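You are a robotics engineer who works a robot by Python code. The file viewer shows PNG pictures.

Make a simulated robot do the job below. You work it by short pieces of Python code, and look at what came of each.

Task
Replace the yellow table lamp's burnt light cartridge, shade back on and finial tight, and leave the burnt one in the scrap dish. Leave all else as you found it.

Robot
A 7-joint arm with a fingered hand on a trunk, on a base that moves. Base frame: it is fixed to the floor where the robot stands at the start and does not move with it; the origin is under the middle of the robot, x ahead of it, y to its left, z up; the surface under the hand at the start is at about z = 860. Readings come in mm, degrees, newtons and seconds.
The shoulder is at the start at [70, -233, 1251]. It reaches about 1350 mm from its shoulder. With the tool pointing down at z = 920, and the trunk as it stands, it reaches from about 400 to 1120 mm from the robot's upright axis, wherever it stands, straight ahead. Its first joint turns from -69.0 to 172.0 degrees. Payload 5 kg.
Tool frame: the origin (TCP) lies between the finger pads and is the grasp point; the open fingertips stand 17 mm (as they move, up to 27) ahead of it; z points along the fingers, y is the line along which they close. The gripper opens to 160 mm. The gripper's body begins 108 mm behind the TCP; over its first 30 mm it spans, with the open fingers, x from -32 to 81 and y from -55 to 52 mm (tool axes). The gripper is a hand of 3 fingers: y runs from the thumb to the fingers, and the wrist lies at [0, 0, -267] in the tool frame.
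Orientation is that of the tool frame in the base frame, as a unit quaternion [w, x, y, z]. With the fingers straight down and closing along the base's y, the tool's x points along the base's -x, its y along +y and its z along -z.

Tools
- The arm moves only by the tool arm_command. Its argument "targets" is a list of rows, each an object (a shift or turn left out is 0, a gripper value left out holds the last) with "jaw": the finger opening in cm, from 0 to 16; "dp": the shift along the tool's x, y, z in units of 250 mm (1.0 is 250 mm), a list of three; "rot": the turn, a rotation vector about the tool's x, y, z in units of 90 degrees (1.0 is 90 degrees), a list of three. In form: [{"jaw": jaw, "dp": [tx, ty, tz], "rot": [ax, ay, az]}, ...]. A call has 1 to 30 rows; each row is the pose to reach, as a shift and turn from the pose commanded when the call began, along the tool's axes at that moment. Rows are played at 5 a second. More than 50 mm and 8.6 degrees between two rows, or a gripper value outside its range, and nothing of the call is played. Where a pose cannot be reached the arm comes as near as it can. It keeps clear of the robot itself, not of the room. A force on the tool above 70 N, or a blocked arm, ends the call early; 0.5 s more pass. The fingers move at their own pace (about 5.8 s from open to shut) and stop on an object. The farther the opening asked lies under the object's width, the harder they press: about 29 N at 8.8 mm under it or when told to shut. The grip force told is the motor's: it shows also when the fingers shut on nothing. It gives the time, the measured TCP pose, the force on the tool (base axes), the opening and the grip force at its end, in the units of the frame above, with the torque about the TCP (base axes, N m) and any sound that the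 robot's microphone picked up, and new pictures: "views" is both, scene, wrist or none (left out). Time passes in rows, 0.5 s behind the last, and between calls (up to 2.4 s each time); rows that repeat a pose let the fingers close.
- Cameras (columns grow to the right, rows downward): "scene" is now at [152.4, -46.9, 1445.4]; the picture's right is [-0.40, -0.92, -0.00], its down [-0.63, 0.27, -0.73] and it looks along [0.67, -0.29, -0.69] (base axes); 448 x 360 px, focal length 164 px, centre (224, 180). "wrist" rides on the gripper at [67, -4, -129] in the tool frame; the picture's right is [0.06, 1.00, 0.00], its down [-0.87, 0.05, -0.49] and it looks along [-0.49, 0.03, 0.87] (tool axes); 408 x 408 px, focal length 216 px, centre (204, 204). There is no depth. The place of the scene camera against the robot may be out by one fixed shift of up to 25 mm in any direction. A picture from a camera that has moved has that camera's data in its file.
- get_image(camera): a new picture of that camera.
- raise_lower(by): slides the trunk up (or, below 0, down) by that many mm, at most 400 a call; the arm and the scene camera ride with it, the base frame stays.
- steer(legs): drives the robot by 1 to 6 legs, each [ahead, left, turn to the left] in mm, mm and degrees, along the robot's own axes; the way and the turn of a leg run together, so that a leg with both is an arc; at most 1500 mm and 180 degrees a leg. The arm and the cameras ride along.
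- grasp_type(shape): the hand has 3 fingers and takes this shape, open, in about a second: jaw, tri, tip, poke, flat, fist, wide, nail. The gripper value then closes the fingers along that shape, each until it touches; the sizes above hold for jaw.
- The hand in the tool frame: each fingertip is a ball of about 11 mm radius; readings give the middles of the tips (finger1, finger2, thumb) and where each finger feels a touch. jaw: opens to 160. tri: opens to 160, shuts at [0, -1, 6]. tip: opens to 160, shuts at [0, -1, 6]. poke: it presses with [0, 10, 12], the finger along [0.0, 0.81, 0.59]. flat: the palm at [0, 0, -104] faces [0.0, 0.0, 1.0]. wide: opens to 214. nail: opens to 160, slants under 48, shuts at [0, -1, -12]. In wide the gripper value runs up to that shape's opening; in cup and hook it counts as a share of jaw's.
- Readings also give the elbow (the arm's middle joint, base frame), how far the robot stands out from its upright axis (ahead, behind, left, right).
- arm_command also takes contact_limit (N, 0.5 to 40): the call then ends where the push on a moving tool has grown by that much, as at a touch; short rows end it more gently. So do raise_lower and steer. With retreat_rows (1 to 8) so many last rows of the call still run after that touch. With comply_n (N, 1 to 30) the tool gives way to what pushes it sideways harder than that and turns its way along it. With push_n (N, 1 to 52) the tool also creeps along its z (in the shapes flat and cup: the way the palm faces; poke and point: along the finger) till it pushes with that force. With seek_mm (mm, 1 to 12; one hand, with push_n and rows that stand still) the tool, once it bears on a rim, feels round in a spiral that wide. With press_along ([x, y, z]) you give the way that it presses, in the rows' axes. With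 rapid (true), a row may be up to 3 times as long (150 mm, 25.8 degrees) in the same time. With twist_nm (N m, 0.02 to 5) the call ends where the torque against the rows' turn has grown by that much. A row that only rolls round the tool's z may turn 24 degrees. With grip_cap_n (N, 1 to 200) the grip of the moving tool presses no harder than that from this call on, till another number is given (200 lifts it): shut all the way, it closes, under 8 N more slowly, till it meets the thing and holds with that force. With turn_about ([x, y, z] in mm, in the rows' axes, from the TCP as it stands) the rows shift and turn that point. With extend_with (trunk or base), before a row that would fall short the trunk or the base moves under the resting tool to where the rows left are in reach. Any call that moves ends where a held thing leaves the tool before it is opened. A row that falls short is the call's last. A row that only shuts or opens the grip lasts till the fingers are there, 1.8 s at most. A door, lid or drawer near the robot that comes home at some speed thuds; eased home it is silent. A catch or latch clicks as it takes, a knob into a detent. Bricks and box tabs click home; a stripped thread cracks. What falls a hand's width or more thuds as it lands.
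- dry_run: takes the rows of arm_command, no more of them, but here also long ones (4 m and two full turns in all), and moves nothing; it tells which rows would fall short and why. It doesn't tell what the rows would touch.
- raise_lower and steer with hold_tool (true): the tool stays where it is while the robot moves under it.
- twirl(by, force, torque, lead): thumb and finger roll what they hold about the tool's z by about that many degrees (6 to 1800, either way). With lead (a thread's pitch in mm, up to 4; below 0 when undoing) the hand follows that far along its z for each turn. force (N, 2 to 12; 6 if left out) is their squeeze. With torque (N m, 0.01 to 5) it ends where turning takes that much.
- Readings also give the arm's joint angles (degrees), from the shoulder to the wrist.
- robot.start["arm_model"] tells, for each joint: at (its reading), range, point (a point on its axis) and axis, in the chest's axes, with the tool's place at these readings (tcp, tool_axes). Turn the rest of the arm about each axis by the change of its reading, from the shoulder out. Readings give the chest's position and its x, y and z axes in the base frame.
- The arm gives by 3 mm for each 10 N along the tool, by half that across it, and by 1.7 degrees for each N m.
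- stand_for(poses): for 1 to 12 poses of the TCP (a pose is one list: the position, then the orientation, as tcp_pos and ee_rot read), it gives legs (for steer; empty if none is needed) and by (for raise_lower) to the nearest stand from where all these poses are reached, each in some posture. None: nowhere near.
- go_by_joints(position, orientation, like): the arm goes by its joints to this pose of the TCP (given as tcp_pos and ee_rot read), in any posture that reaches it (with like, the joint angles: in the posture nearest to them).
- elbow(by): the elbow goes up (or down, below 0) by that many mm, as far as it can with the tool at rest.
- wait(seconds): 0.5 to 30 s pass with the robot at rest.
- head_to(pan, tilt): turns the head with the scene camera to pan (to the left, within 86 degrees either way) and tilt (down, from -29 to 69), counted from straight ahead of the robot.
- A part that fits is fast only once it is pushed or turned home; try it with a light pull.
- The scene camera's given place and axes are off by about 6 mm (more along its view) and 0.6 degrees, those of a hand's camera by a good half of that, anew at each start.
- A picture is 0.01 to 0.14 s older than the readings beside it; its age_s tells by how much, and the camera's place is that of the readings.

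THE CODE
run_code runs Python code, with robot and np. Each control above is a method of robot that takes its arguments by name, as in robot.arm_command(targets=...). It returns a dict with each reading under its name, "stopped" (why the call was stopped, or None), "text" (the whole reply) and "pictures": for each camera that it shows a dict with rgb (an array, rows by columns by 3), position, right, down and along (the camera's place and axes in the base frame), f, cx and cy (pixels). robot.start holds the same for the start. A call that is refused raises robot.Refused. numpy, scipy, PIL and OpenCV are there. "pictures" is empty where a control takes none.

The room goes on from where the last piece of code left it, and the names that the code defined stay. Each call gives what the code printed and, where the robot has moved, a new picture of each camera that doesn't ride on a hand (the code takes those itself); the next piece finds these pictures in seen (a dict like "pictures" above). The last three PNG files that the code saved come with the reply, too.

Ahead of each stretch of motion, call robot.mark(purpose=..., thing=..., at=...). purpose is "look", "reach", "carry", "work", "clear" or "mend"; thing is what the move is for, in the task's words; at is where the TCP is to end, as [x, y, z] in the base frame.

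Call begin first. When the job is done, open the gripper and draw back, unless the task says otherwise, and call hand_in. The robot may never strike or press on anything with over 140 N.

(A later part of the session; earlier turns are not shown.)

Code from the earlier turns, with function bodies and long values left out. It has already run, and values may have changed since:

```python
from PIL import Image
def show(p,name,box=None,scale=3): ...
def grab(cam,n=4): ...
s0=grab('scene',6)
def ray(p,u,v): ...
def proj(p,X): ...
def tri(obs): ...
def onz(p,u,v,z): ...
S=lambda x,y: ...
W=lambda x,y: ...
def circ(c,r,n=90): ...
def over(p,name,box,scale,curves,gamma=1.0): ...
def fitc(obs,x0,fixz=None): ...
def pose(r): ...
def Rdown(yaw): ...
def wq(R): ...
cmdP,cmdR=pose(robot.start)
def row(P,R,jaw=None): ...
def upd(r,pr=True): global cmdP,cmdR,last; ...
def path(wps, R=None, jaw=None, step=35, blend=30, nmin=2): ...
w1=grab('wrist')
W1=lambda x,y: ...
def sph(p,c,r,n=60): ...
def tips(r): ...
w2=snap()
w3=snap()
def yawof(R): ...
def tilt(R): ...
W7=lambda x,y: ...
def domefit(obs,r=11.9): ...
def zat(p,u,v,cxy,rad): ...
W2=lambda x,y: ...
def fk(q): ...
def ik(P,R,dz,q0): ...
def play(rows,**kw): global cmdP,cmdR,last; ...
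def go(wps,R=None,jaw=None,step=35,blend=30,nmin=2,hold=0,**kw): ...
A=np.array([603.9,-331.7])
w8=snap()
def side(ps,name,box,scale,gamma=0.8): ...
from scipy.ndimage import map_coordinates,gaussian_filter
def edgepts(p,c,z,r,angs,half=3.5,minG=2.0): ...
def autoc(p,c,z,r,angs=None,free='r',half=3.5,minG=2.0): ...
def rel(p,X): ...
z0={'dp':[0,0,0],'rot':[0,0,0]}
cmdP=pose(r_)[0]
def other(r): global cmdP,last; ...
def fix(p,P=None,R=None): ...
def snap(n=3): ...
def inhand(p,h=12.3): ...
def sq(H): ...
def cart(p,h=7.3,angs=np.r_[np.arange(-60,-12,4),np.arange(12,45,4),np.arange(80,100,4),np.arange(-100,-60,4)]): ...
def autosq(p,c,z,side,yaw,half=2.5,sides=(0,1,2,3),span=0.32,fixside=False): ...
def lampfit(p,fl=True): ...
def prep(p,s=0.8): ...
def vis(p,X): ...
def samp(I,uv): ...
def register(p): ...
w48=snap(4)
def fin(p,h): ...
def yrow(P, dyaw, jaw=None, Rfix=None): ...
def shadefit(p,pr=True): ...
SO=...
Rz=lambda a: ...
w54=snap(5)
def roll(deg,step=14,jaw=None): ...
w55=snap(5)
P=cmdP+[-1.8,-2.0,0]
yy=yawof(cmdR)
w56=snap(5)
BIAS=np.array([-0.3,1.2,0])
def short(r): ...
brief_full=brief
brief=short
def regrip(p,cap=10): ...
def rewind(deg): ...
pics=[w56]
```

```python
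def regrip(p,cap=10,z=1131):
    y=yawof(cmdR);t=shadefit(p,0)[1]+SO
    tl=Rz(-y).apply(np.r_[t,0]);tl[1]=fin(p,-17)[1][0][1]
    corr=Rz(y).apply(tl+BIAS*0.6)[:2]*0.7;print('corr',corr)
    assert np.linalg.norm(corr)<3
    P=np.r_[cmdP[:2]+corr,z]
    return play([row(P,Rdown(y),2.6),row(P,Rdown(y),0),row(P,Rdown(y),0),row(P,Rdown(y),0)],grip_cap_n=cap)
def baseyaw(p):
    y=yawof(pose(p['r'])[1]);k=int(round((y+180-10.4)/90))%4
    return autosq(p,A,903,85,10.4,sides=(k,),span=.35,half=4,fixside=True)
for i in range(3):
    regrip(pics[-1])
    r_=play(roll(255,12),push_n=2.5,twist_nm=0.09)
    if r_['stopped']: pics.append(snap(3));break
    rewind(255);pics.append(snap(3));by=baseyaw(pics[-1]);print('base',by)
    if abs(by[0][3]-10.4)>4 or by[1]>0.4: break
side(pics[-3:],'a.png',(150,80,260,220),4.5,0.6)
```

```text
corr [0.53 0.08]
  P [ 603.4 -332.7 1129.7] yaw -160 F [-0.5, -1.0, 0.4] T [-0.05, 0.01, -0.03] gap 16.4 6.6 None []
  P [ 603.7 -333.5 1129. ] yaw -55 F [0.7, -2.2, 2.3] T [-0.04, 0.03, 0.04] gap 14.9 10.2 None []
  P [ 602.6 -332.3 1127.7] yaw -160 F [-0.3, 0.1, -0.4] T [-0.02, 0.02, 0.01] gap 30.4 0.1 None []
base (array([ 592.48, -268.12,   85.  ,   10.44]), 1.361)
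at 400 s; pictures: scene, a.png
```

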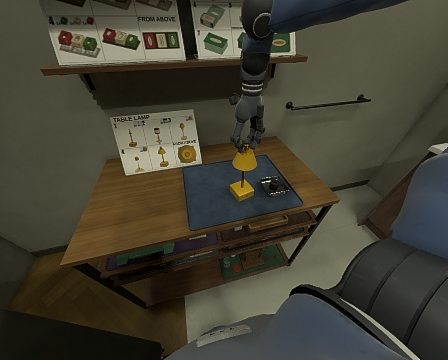

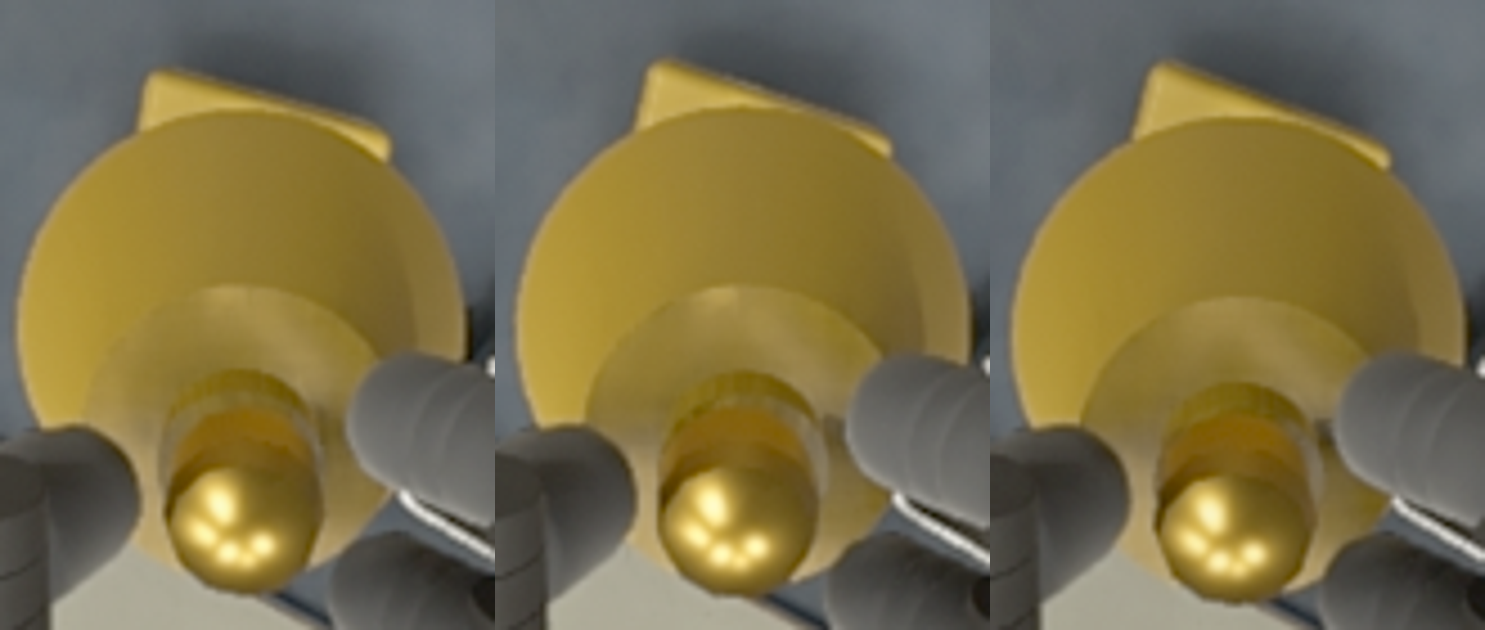

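```python
def baseyaw(p):
    y=yawof(pose(p['r'])[1]);best=None
    for g in np.arange(-20,15,4.):
        k=int(round((y+180-g)/90))%4
        x=autosq(p,A,903,85,g,sides=(k,),span=.35,half=3,fixside=True)
        if abs(x[0][3]-g)<4 and (best is None or x[1]<best[1]): best=(round(x[0][3],1),x[1])
    return best
print([baseyaw(p) for p in pics],'orig',autosq(fix(w2),(598,-326),903,85,-9,sides=(2,),span=.35,half=3,fixside=True))
regrip(pics[-1],z=1130.5)
r_=play(roll(255,12),push_n=3,twist_nm=0.09)
wa=snap(3);print(baseyaw(wa))
side([w2,wa],'a.png',(150,80,260,220),6,0.6)
```

```text
[(np.float64(9.7), 0.056), (np.float64(-1.3), 0.278), (np.float64(4.7), 0.572), (np.float64(5.3), 0.115)] orig (array([ 591.74, -362.49,   85.  ,   -6.18]), 0.097)
corr [-0.28 -0.45]
  P [ 603.7 -332.5 1131.3] yaw -161 F [0.2, -1.1, -0.4] T [-0.06, -0.02, 0.01] gap 14.3 6.9 None []
  P [ 604.1 -332.1 1128.8] yaw -56 F [1.6, -0.4, 4.0] T [0.04, -0.04, 0.03] gap 14.2 10.5 None []
(np.float64(-18.4), 2.023)
at 408 s; pictures: scene, a.png
```

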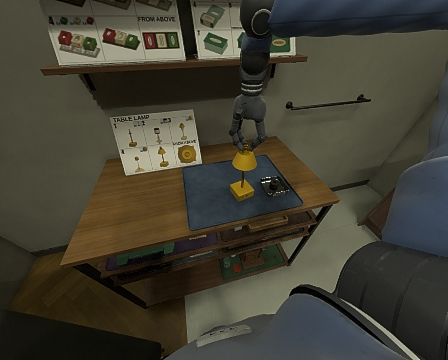

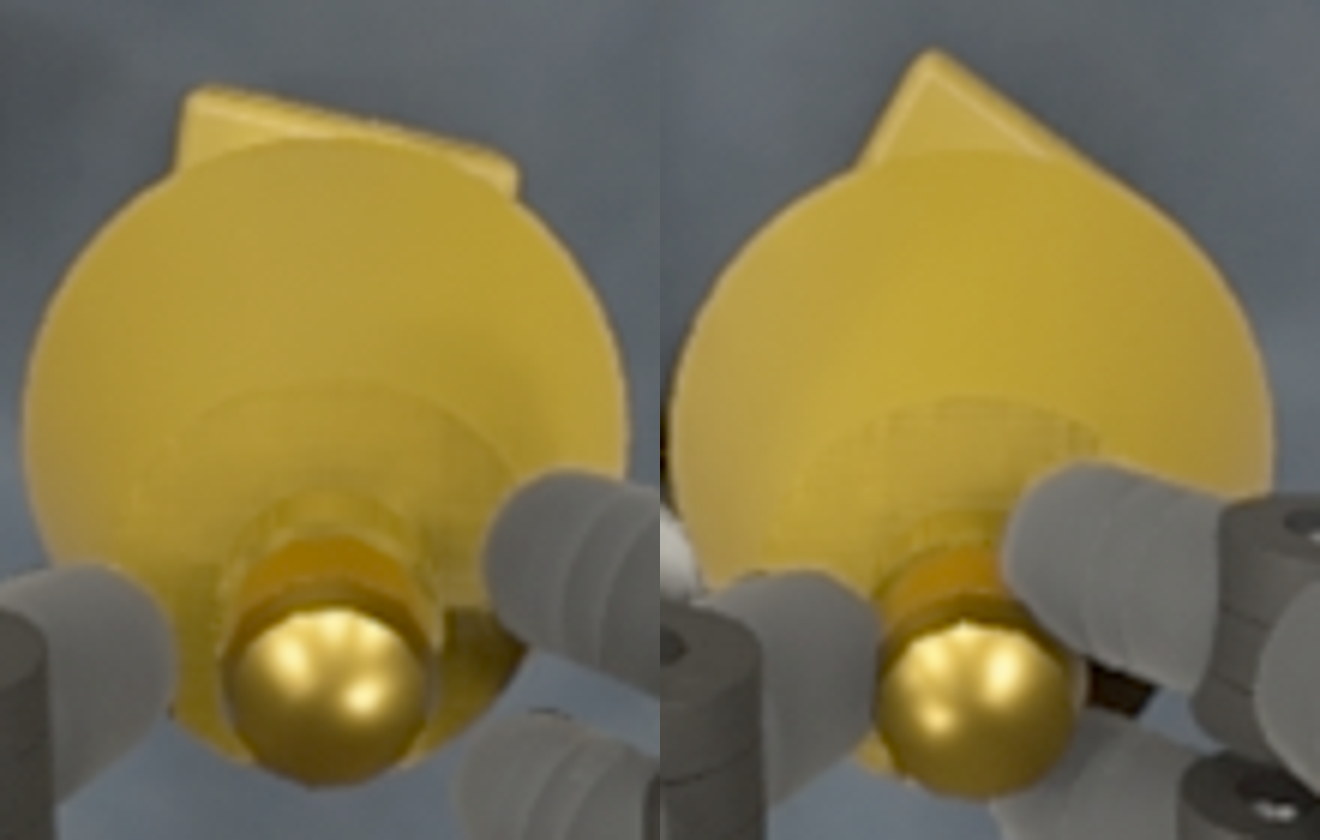

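```python
def stroke():
    rewind(255);pics.append(snap(3))
    regrip(pics[-1],z=1130.5)
    r_=play(roll(255,10),push_n=3,twist_nm=0.09)
    wa=snap(3)
    side([pics[-2],pics[-1],wa],'a.png',(150,80,260,220),4.5,0.6)
    side([s0,grab('scene',4)],'c.png',(220,135,265,208),12,0.7)
    return r_
r_=stroke()
```

```text
P [ 603.1 -332.4 1126.8] yaw -160 F [-0.4, 0.2, -0.3] T [-0.02, -0.03, -0.01] gap 30.4 0.1 None []
corr [ 0.2  -0.58]
  P [ 602.3 -332.4 1130.8] yaw -160 F [-0.3, 1.5, -0.4] T [0.0, 0.01, 0.01] gap 14.4 8.0 None []
  P [ 601.  -333.8 1128.9] yaw 6 F [-2.0, 0.4, 2.2] T [0.04, 0.0, -0.01] gap 14.3 10.2 stopped in row 22: the torque grew by the amount asked; the commanded pose is now the measured one []
at 419 s; pictures: scene, a.png, c.png
```

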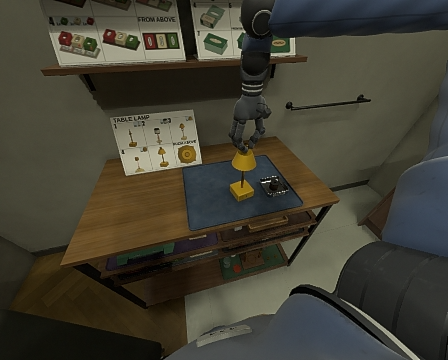

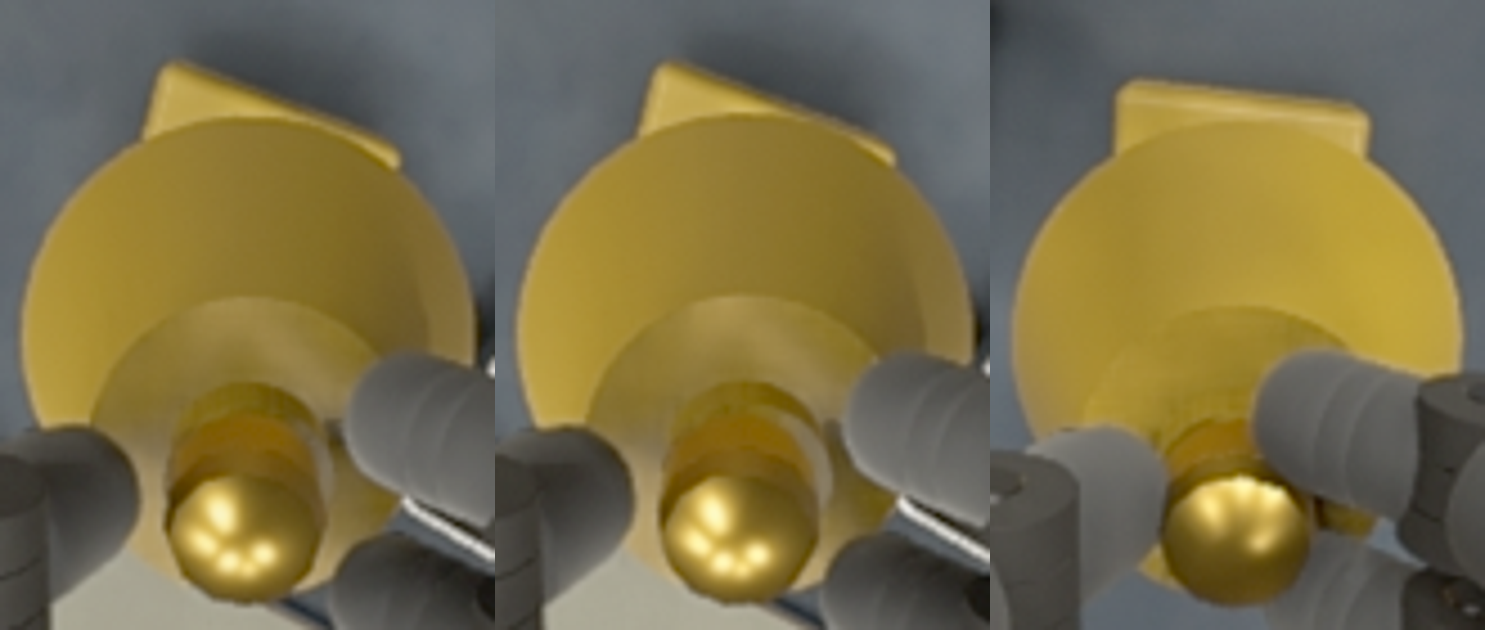

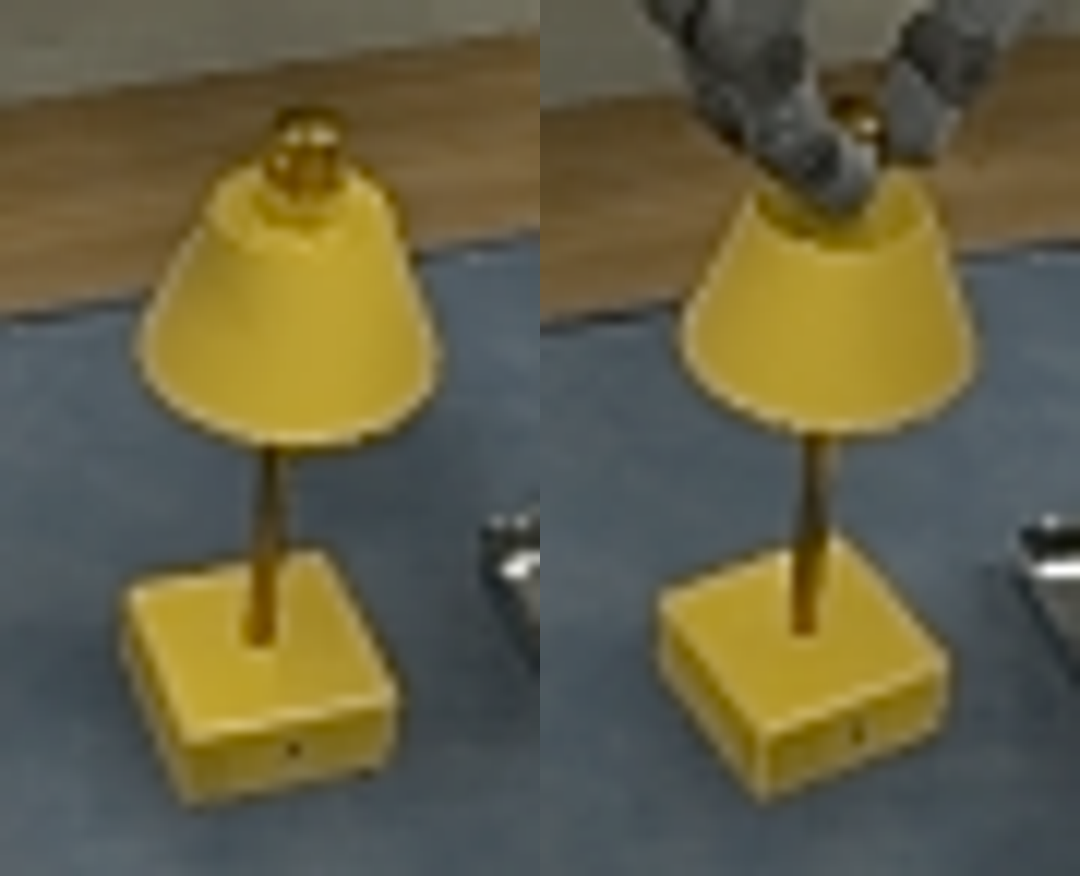

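```python
brief=brief_full
def edgeyaw(p,x0=None):
    # near edge of the base: first yellow pixel down each column
    g=p['rgb'].astype(float);yl=g[...,0]-g[...,2];pts=[]
    for u in range(186,224):
        col=yl[85:125,u];i=np.argmax(col>25);v=85+i-(col[i]-25)/(col[i]-col[i-1])+.5;pts.append(onz(p,u+.5,v,880)[:2])
    pts=np.array(pts);d=np.linalg.svd(pts-pts.mean(0))[2][0];return round((np.degrees(np.arctan2(d[1],d[0]))+45)%90-45,1)
wb=snap(3);print('orig',edgeyaw(fix(w2)),'after mishap',edgeyaw(w48),'now',edgeyaw(wb))
P=cmdP+[1.5,0,0]
play([row(P,cmdR,0)]*2,grip_cap_n=18)
r_=play(roll(12,1.5)+[{'rot':[0,0,12/90]}],push_n=5,twist_nm=0.22)
wc=snap(3);print('now',edgeyaw(wc))
side([w2,wb,wc],'a.png',(150,80,260,220),4.5,0.6)
```

```text
orig -8.2 after mishap 9.9 now 3.5
t 420.0 P [ 604.  -333.2 1129.7] yaw 5.8 tilt [0. 0.] gap 14.3 grip 17.7 F [-2.0, 0.7, 0.3] meanF None T [0.06, -0.04, -0.06] 
 tips [[15.4, 12.1, 5.5], [-15.9, 15.6, 6.2], [0.4, -19.3, 3.3]] touch [[7.7, 7.7, 4.1], [-11.6, 9.8, 5.9], [-0.6, -11.0, 3.5]] q [137.7, 53.4, -120.3, 123.6, -83.7, 27.3, 58.4] stopped None
t 422.7 P [ 604.6 -332.3 1128.1] yaw -5.7 tilt [0.12 0.11] gap 13.8 grip 17.8 F [-0.8, 3.2, 5.7] meanF None T [0.08, 0.0, 0.18] 
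 tips [[14.1, 11.0, 5.2], [-15.9, 15.6, 6.2], [0.4, -19.3, 3.3]] touch [[8.1, 7.9, 9.8], [-8.9, 9.8, 5.5], [-3.1, -11.3, 3.7]] q [136.9, 53.7, -119.2, 123.4, -84.1, 27.1, 69.9] stopped None
now 0.1
at 423 s; pictures: scene, a.png
```

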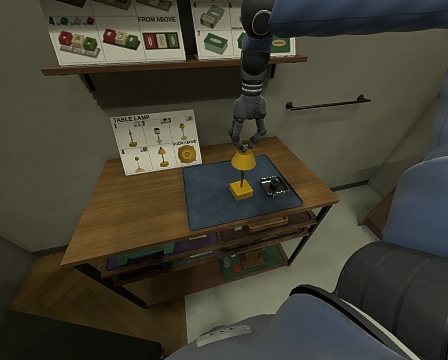

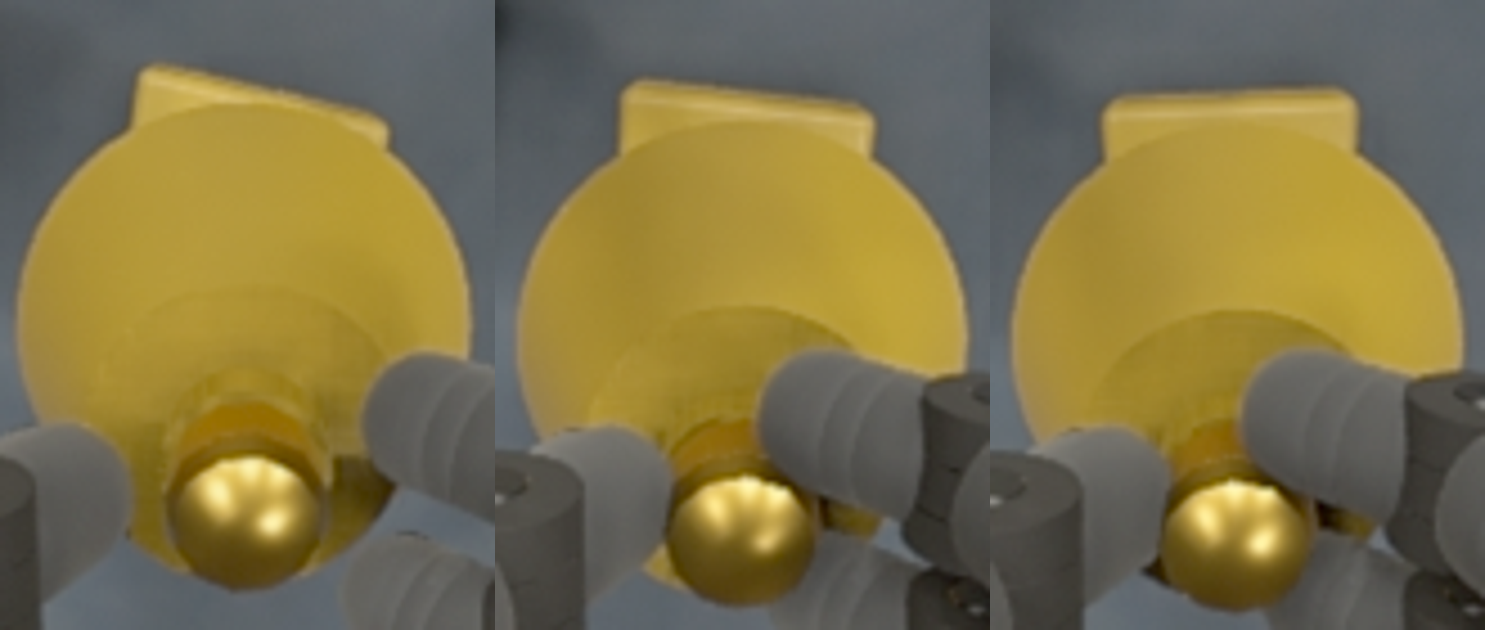

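```python
P=cmdP+[-0.6,1.6,1.6];R_=Rdown(yawof(cmdR)+1.5)
play([row(cmdP+[-0.3,0.8,0.8],R_),row(P,R_,2.0),row(P,R_,2.8),row(P+[0,0,1.5],R_,3.2)])
wd=snap(6)
side([w2,wd],'a.png',(172,140,238,218),11,0.8)
def gapfit(p,hguess=0):
    P,R=pose(p['r']);q=fix(p,[0,0,P[2]],Rz(-yawof(R))*R)
    b=autoc(q,[0,0],1049,49.8,np.arange(105,256,4),free='z',half=6,minG=4)
    dz=b[0][2]-1049
    t=autoc(q,b[0][:2],1103.5+dz,27.9,np.arange(105,256,4),free='none',half=3,minG=.7)
    fb=autoc(q,t[0][:2],1114+dz+hguess,11.8,np.arange(140,221,4),free='none',half=2.5,minG=1.5)
    ft=autoc(q,t[0][:2],1133+dz+hguess,11.8,np.arange(-70,71,5),free='none',half=4,minG=1.5)
    print('dz %.1f'%dz,'shade',b[0][:2],t[0][:2],'fin bottom',fb[0][:2]-t[0][:2],fb[2],'fin top',ft[0][:2]-t[0][:2],ft[2])
for p in (w1,w2,w3): gapfit(p)
print('free');gapfit(w8,5)
print('strokes')
for i,p in enumerate(pics): gapfit(p,0 if i else 2)
print('now');gapfit(wd);print(edgeyaw(wd))
```

```text
t 424.7 P [ 603.8 -333.1 1129.7] yaw -4.7 tilt [-0.12 -0.11] gap 31.8 grip 0.0 F [-0.1, -0.2, -0.5] meanF None T [-0.02, -0.01, 0.01] 
 tips [[15.1, 27.1, 6.0], [-15.2, 25.8, 6.8], [0.6, -27.5, 4.7]] touch None q [141.8, 51.5, -126.0, 123.8, -79.8, 28.5, 69.5] stopped None
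dz 0.6 shade [1.69 0.  ] [1.94 0.08] fin bottom [-0.37  0.12] 0.09 fin top [-1.13 -0.1 ] 0.178
dz -6.4 shade [-3.01  0.1 ] [0.14 0.07] fin bottom [0.64 0.28] 0.08 fin top [1.66 0.19] 0.095
dz 0.3 shade [0.19 0.44] [-0.19  0.54] fin bottom [-0.32  0.02] 0.083 fin top [-0.95  0.43] 0.218
free
dz -0.6 shade [-0.74 -2.29] [-0.59 -2.27] fin bottom [0.28 0.57] 0.084 fin top [-0.68  0.31] 0.24
strokes
dz -0.5 shade [ 0.75 -3.57] [ 0.35 -3.43] fin bottom [0.33 1.07] 0.071 fin top [0.25 1.65] 0.091
dz 0.8 shade [ 0.18 -1.01] [-0.12 -0.82] fin bottom [0.47 0.64] 0.181 fin top [0.43 1.2 ] 0.135
dz 1.0 shade [-0.67  0.15] [-0.91  0.56] fin bottom [ 0.16 -0.96] 0.071 fin top [-0.11 -0.51] 0.148
dz 0.1 shade [1.12 0.29] [0.61 0.71] fin bottom [-0.69 -0.88] 0.112 fin top [-1.08 -0.01] 0.17
dz -0.5 shade [0.46 0.48] [0.2  0.91] fin bottom [-0.29 -1.09] 0.079 fin top [-0.79 -0.5 ] 0.137
now
dz 30.9 shade [-2.74 -6.09] [-2.52 -7.52] fin bottom [ 0.66 -0.49] 0.614 fin top [3.71 1.27] 0.103
-0.8
at 425 s; pictures: scene, a.png
```

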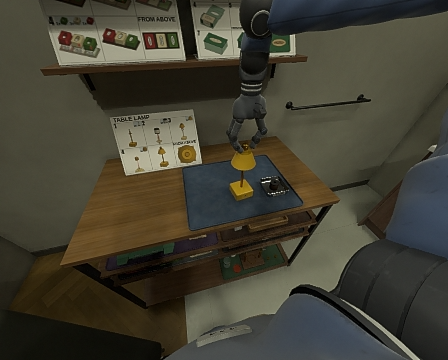

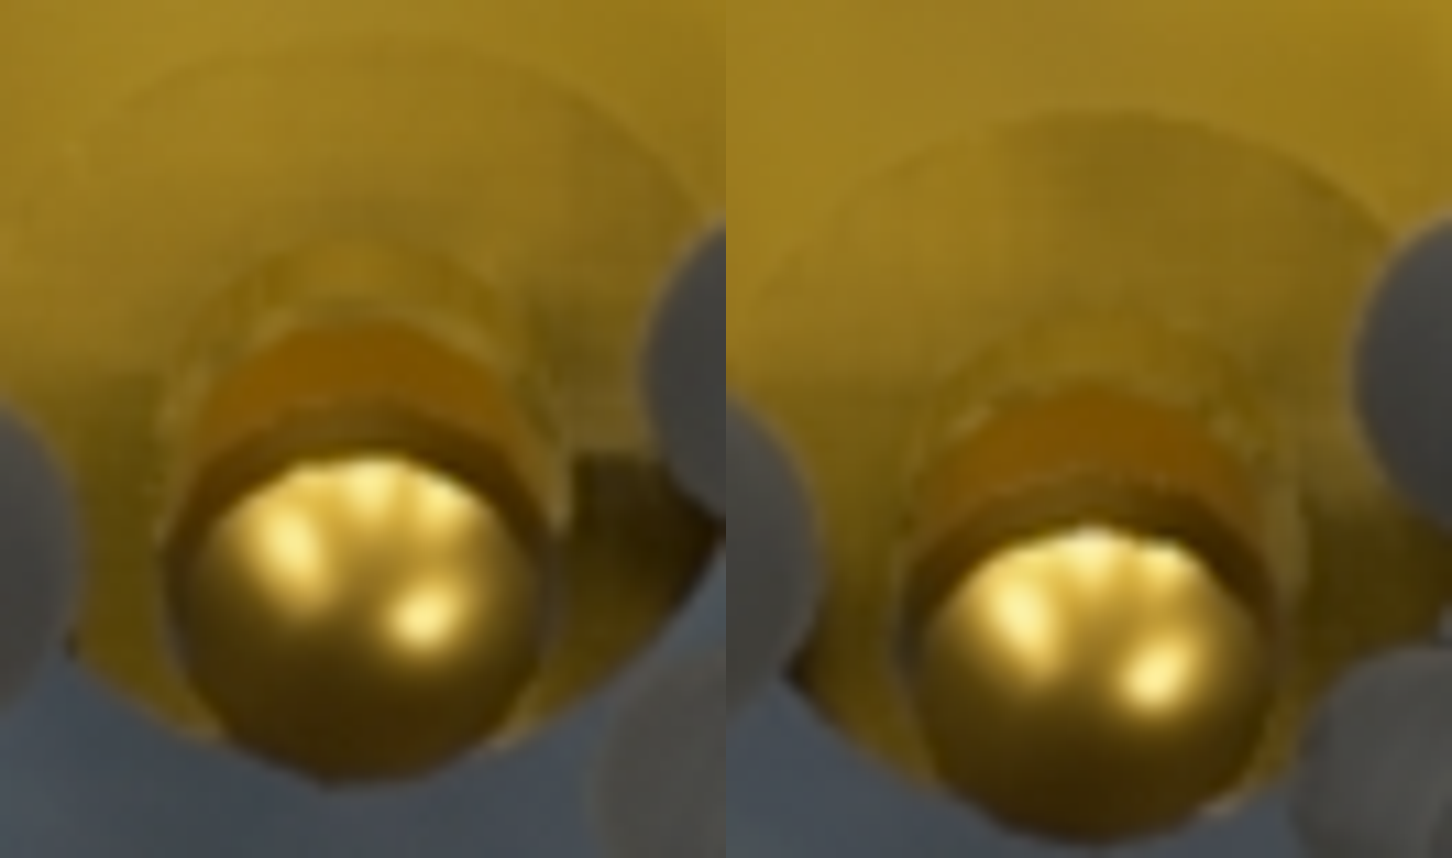

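```python
def gapfit(p,c0=(0,0),hguess=0):
    P,R=pose(p['r']);q=fix(p,[0,0,P[2]],Rz(-yawof(R))*R)
    b=autoc(q,c0,1049,49.8,np.r_[np.arange(95,146,3),np.arange(215,266,3),np.arange(150,211,6)],free='none',half=2.5,minG=4)
    t=autoc(q,b[0][:2],1103.5,27.9,np.arange(120,241,4),free='none',half=2.5,minG=.7)
    fb=autoc(q,t[0][:2],1114+hguess,11.8,np.arange(140,221,4),free='none',half=2.5,minG=1.5)
    ft=autoc(q,t[0][:2]-[1,0],1133+hguess,11.8,np.arange(-70,71,5),free='none',half=3,minG=1.5)
    print('shade',b[0][:2],b[2],t[0][:2],t[2],'fin bottom',fb[0][:2]-t[0][:2],fb[2],'fin top',ft[0][:2]-t[0][:2],ft[2])
    return fb[0][:2]
gapfit(w1,(2,0));gapfit(w2,(-1,0));fc=gapfit(wd,(4,0.5));print(fc)
s7=grab('scene',6)
side([s0,s7],'c.png',(220,135,265,208),12,0.7)
over(wd,'a.png',(0,0,408,408),2.5,[],0.7)
```

```text
shade [1.68 0.03] 0.005 [1.95 0.13] 0.218 fin bottom [-0.2   0.07] 0.088 fin top [-0.88  0.  ] 0.191
shade [-1.38 -0.09] 0.089 [-1.25 -0.08] 0.11 fin bottom [-0.24  0.26] 0.126 fin top [-0.93  0.01] 0.151
shade [3.9  1.18] 0.089 [4.03 1.24] 0.077 fin bottom [-1.35 -1.28] 0.18 fin top [-1.46 -0.66] 0.143
[ 2.67 -0.03]
at 425 s; pictures: c.png, a.png
```

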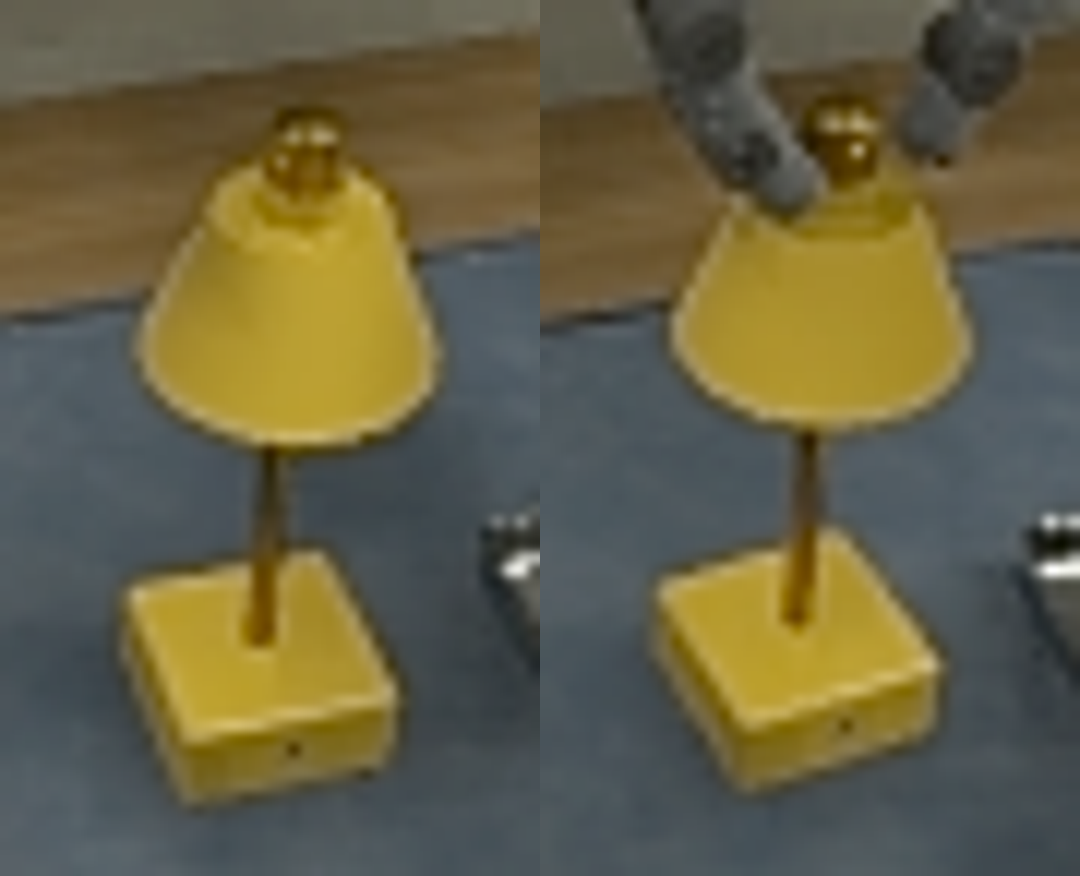

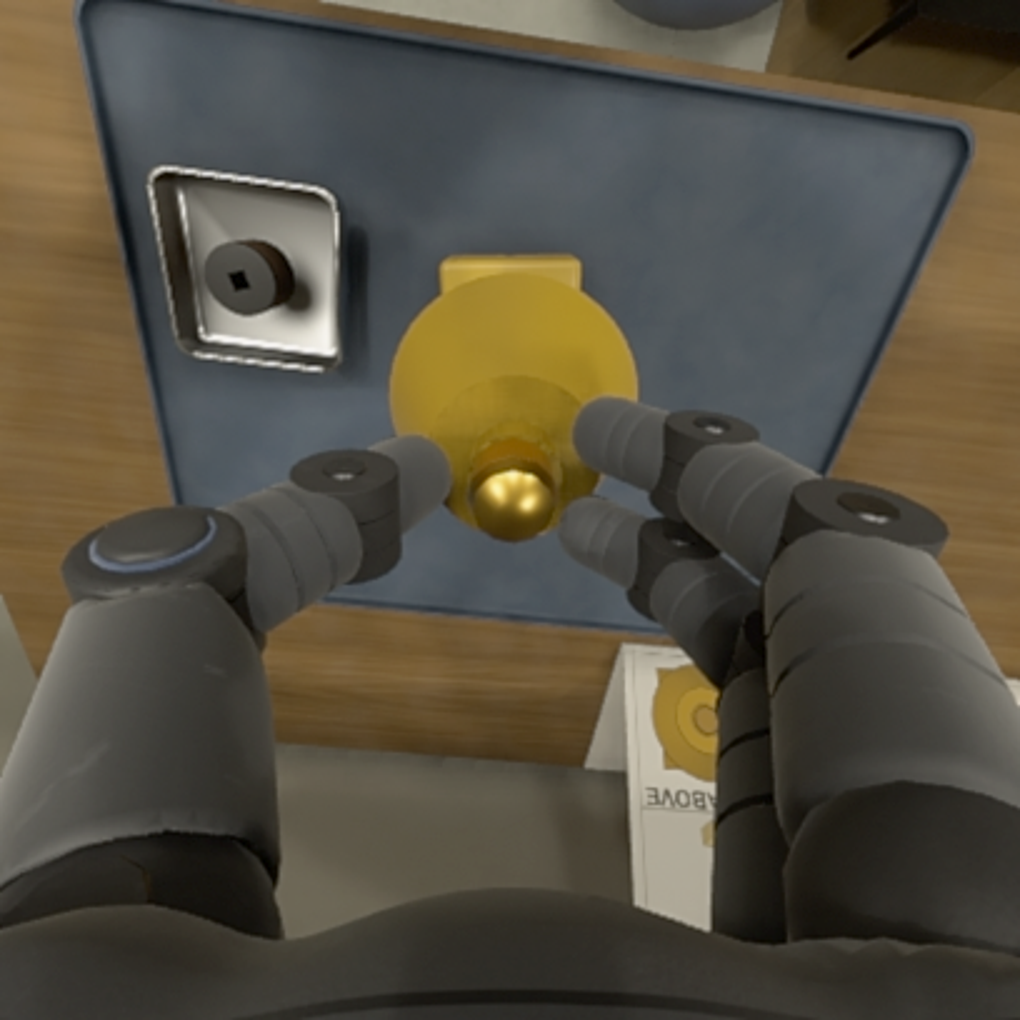

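```python
y=yawof(cmdR);P=cmdP+Rz(y).apply([3.2,0.3,1.5])
play([row(P,Rdown(y),2.8),row(P,Rdown(y),2.5)]+[row(P,Rdown(y),0)]*4,grip_cap_n=18)
r_=play(roll(13,1.5)+[{'rot':[0,0,13/90]}],push_n=4,twist_nm=0.28)
we=snap(3);print('base',edgeyaw(we))
side([wd,we],'a.png',(150,80,260,220),6,0.6)
```

```text
t 426.6 P [ 607.  -333.2 1129.6] yaw -4.7 tilt [-0.12 -0.11] gap 18.6 grip 12.9 F [0.2, -1.7, 0.2] meanF [0.0, -1.25, -0.2] T [-0.03, -0.01, -0.01] 
 tips [[14.9, 18.6, 4.2], [-15.3, 18.0, 4.4], [-0.1, -18.5, 4.3]] touch [[9.0, 11.5, 5.6], [-7.7, 12.4, 5.4], [-1.4, -9.0, 3.2]] q [142.9, 50.8, -127.8, 123.5, -78.4, 28.8, 69.5] stopped None
t 429.0 P [ 606.1 -332.7 1130.4] yaw -17.4 tilt [ 0.08 -0.24] gap 18.1 grip 18.0 F [-2.5, -0.8, 3.3] meanF None T [0.09, 0.08, 0.11] 
 tips [[15.1, 17.1, 5.7], [-15.3, 17.4, 5.2], [0.1, -16.9, 3.9]] touch [[10.5, 11.4, 4.6], [-10.1, 12.4, 6.8], [-0.1, -8.1, 2.3]] q [142.0, 51.1, -126.7, 123.6, -79.2, 28.3, 82.2] stopped None
base -3.5
at 429 s; pictures: scene, a.png
```

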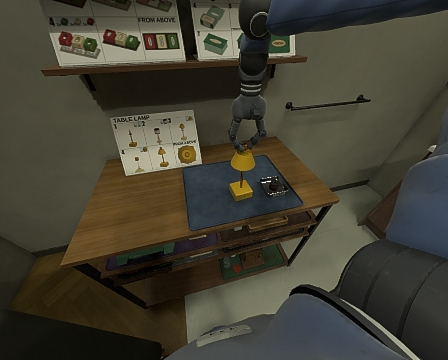

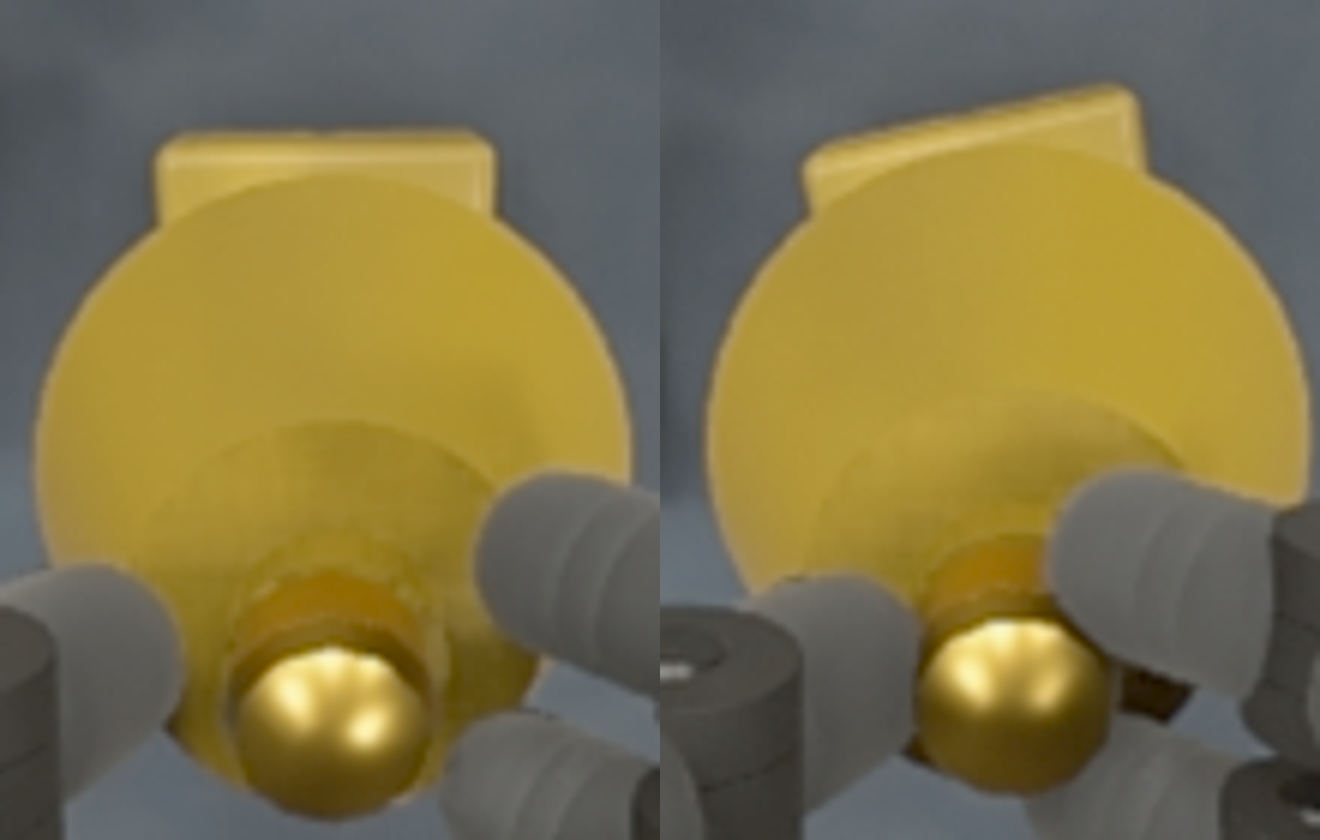

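```python
r_=play(roll(12,2)+[{'rot':[0,0,12/90]}],push_n=5,twist_nm=0.2)
wf=snap(3);print('base',edgeyaw(wf))
side([we,wf],'a.png',(150,80,260,220),6,0.6)
side([we,wf],'b.png',(183,160,233,220),14,0.6)
```

```text
t 431.2 P [ 605.9 -331.9 1129.2] yaw -29.5 tilt [0.09 0.33] gap 17.7 grip 17.4 F [-0.5, 3.3, 6.4] meanF None T [0.28, -0.07, 0.13] 
 tips [[15.1, 17.1, 5.7], [-15.3, 17.4, 5.2], [0.1, -16.9, 3.9]] touch [[10.3, 12.1, 8.8], [-9.4, 12.9, 11.7], [0.5, -8.4, 0.8]] q [141.1, 51.8, -125.6, 123.6, -79.6, 28.0, 94.3] stopped None
base -8.6
at 431 s; pictures: scene, a.png, b.png
```

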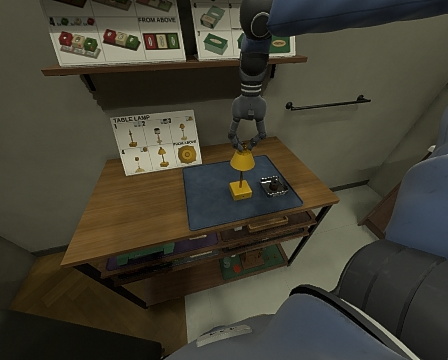

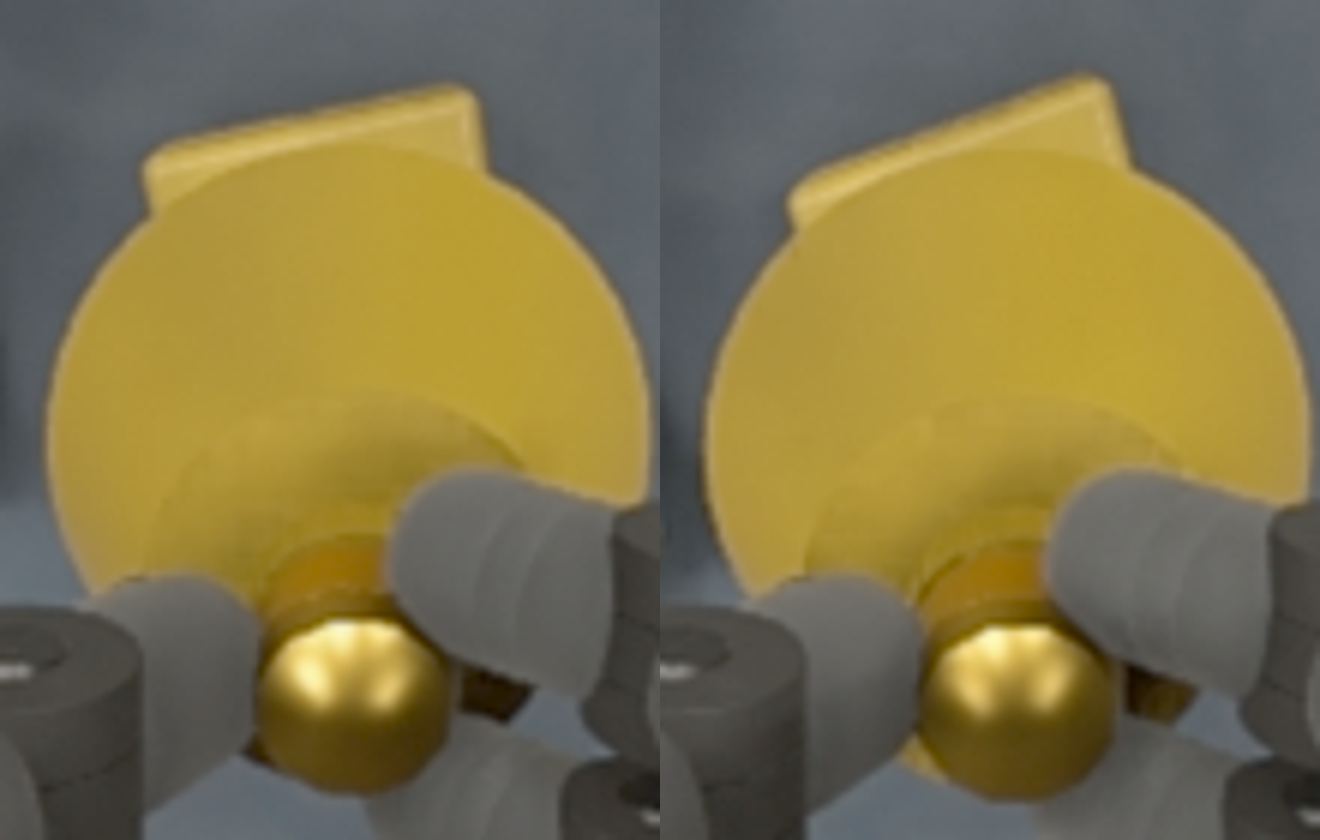

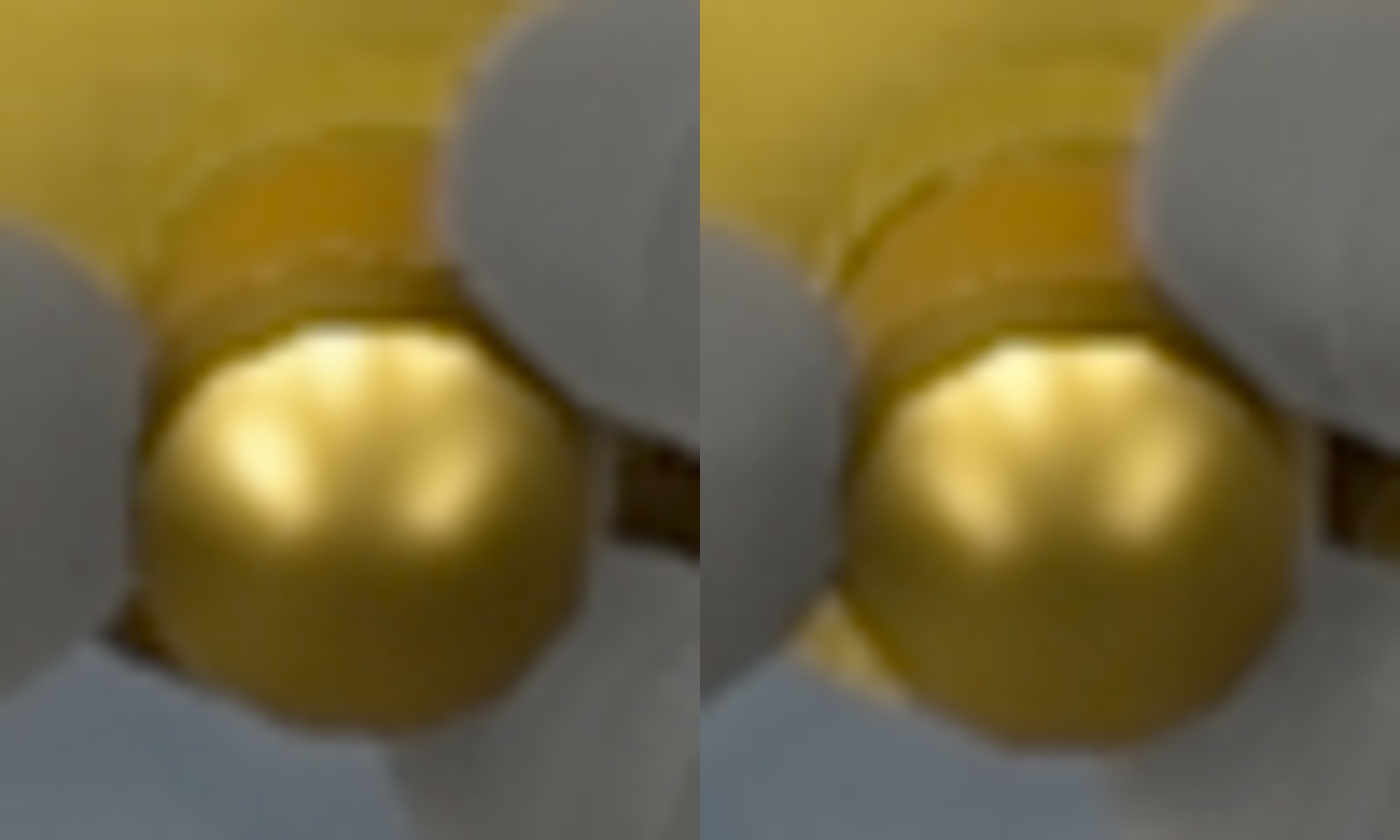

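```python
wf=snap(10)
def polar(p,c0):
    P,R=pose(p['r']);y=yawof(R);q=fix(p,[0,0,P[2]],Rz(-y)*R)
    ft=autoc(q,c0,1133,11.8,np.arange(-70,71,5),free='none',half=3,minG=1.5)[0]
    by=edgeyaw(p)
    an=np.radians(np.arange(-120,240,0.3)+by-y);rr=np.arange(7.5,14,0.05)
    X=np.stack([ft[0]+np.outer(rr,np.cos(an)),ft[1]+np.outer(rr,np.sin(an)),np.full((len(rr),len(an)),1133.)],-1)
    uv=proj(q,X.reshape(-1,3))
    im=np.stack([map_coordinates(p['rgb'][...,k].astype(float),[uv[:,1]-.5,uv[:,0]-.5],order=3) for k in range(3)],-1).reshape(len(rr),len(an),3)
    out=[]
    for angs,r0 in ((np.arange(-55,56,1.5),11.8),(np.arange(140,221,1.5),10.3)):
        E=np.array([onz(q,*e,1133)[:2]-ft[:2] for e in edgepts(q,ft[:2],1133,r0,angs,2.0,1.0)])
        a=np.arctan2(E[:,1],E[:,0]);r=np.hypot(*E.T);b=a+np.radians(y-by)
        M=np.c_[np.ones_like(a),np.cos(a),np.sin(a),np.cos(2*a),np.sin(2*a),np.cos(12*b),np.sin(12*b)]
        k=np.linalg.lstsq(M,r,rcond=None)[0];out.append((round(float(np.degrees(np.arctan2(k[-1],k[-2]))/12%30),1),round(float(np.hypot(*k[-2:])),2)))
    print('base',by,'hand-base %.1f'%(y-by),'facet phase vs base',out)
    return (255*np.clip(im/255,0,1)**0.6).astype(np.uint8)
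ims=[polar(p,c0) for p,c0 in [(fix(w2),(-2,0)),(wb,(1,0)),(wc,(1,0)),(wd,(2.5,.5)),(we,(0,2)),(wf,(0,2))]]
Image.fromarray(np.vstack(ims)).save('a.png')
```

```text
base -8.2 hand-base 8.2 facet phase vs base [(3.0, 0.14), (0.3, 0.07)]
base 3.5 hand-base 2.3 facet phase vs base [(1.0, 0.02), (29.8, 0.1)]
base 0.1 hand-base -5.8 facet phase vs base [(2.8, 0.14), (28.1, 0.11)]
base -0.8 hand-base -3.9 facet phase vs base [(24.5, 0.04), (29.3, 0.09)]
base -3.5 hand-base -13.9 facet phase vs base [(2.1, 0.1), (29.5, 0.1)]
base -8.7 hand-base -20.8 facet phase vs base [(26.2, 0.07), (29.3, 0.13)]
at 431 s; pictures: a.png
```

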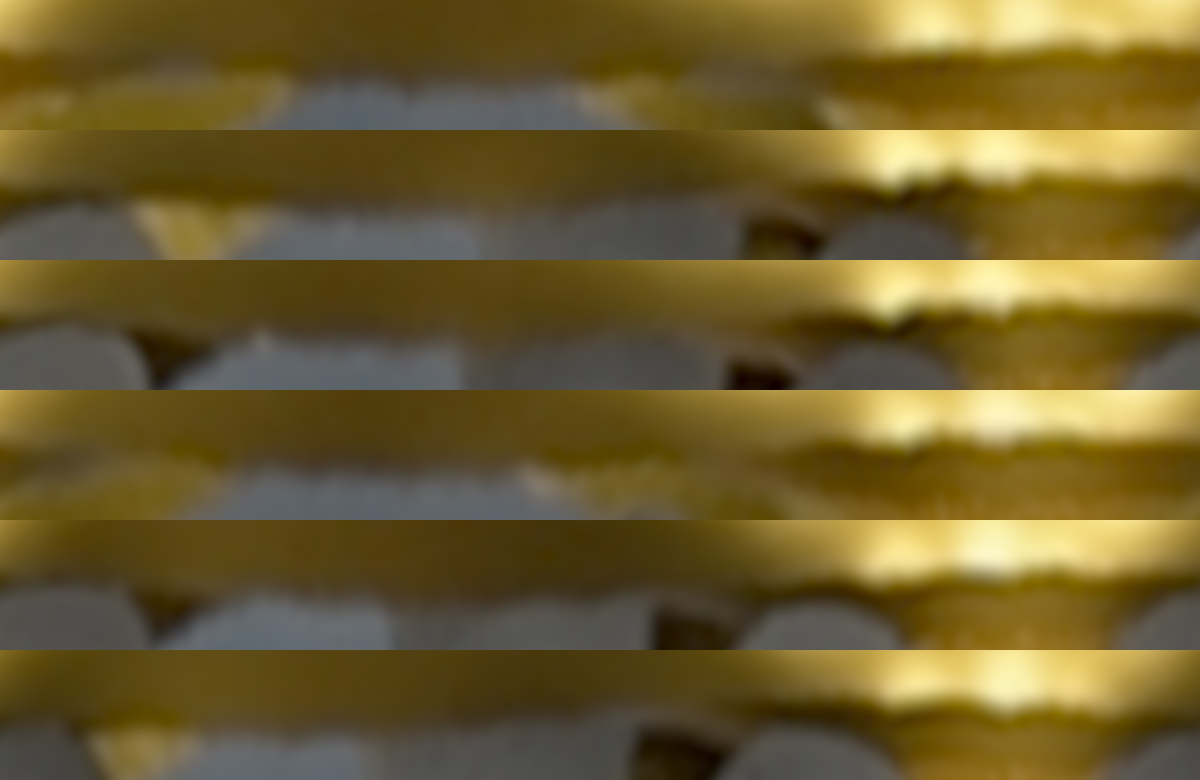

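```python
robot.mark(purpose='clear',thing='finial',at=[640,-235,1245])
P=cmdP+[-0.2,1.2,2];R_=cmdR
play([row(cmdP+[0,0.6,1],R_),row(P,R_,2.2),row(P,R_,2.8),row(P+[0,0,1],R_,3.4),row(P+[0,0,5],R_,4.0)])
rows=path([(cmdP[0],cmdP[1],1205),(640,-235,1245)],Rdown(0),jaw=8,step=25,blend=30)
t_=robot.dry_run(targets=rows)['text'];print(t_)
if t_.startswith('every'): play(rows)
wg=snap(5);s8=grab('scene',6)
over(wg,'a.png',(0,0,408,408),2.5,[],0.7)
side([s0,s8],'c.png',(175,130,310,235),5.5,0.7)
print(autoc(wg,(607,-331),1049,49.8,np.arange(40,200,4),free='none',half=6),autoc(wg,(607,-331),1103.5,27.9,free='none',half=6))
```

```text
t 433.1 P [ 604.4 -330.  1133. ] yaw -29.5 tilt [-0.06 -0.22] gap 38.5 grip 0.1 F [0.0, -0.5, 1.3] meanF None T [-0.01, 0.02, 0.03] 
 tips [[15.3, 30.2, 5.9], [-14.5, 30.0, 6.2], [0.2, -31.8, 4.4]] touch None q [142.7, 50.8, -127.1, 123.7, -78.9, 28.8, 94.7] stopped None
every row is in reach
fingertips at the last pose, as now bent (base frame): [[627.0, -206.0, 1239.0], [657.0, -206.0, 1239.0], [642.0, -267.0, 1240.0]]
t 435.4 P [ 640.9 -235.2 1245.6] yaw -0.1 tilt [-0.23 -0.23] gap 79.5 grip 0.0 F [0.9, 0.1, 0.2] meanF None T [-0.05, 0.01, -0.02] 
 tips [[15.4, 50.0, 5.8], [-14.5, 49.8, 6.2], [0.4, -52.7, 5.5]] touch None q [148.3, 37.2, -126.1, 114.4, -76.4, 41.2, 67.4] stopped None
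(array([ 608.6 , -326.81, 1049.  ,   49.8 ]), 40, 0.107) (array([ 609.01, -326.61, 1103.5 ,   27.9 ]), 72, 0.187)
at 435 s; pictures: scene, a.png, c.png
```

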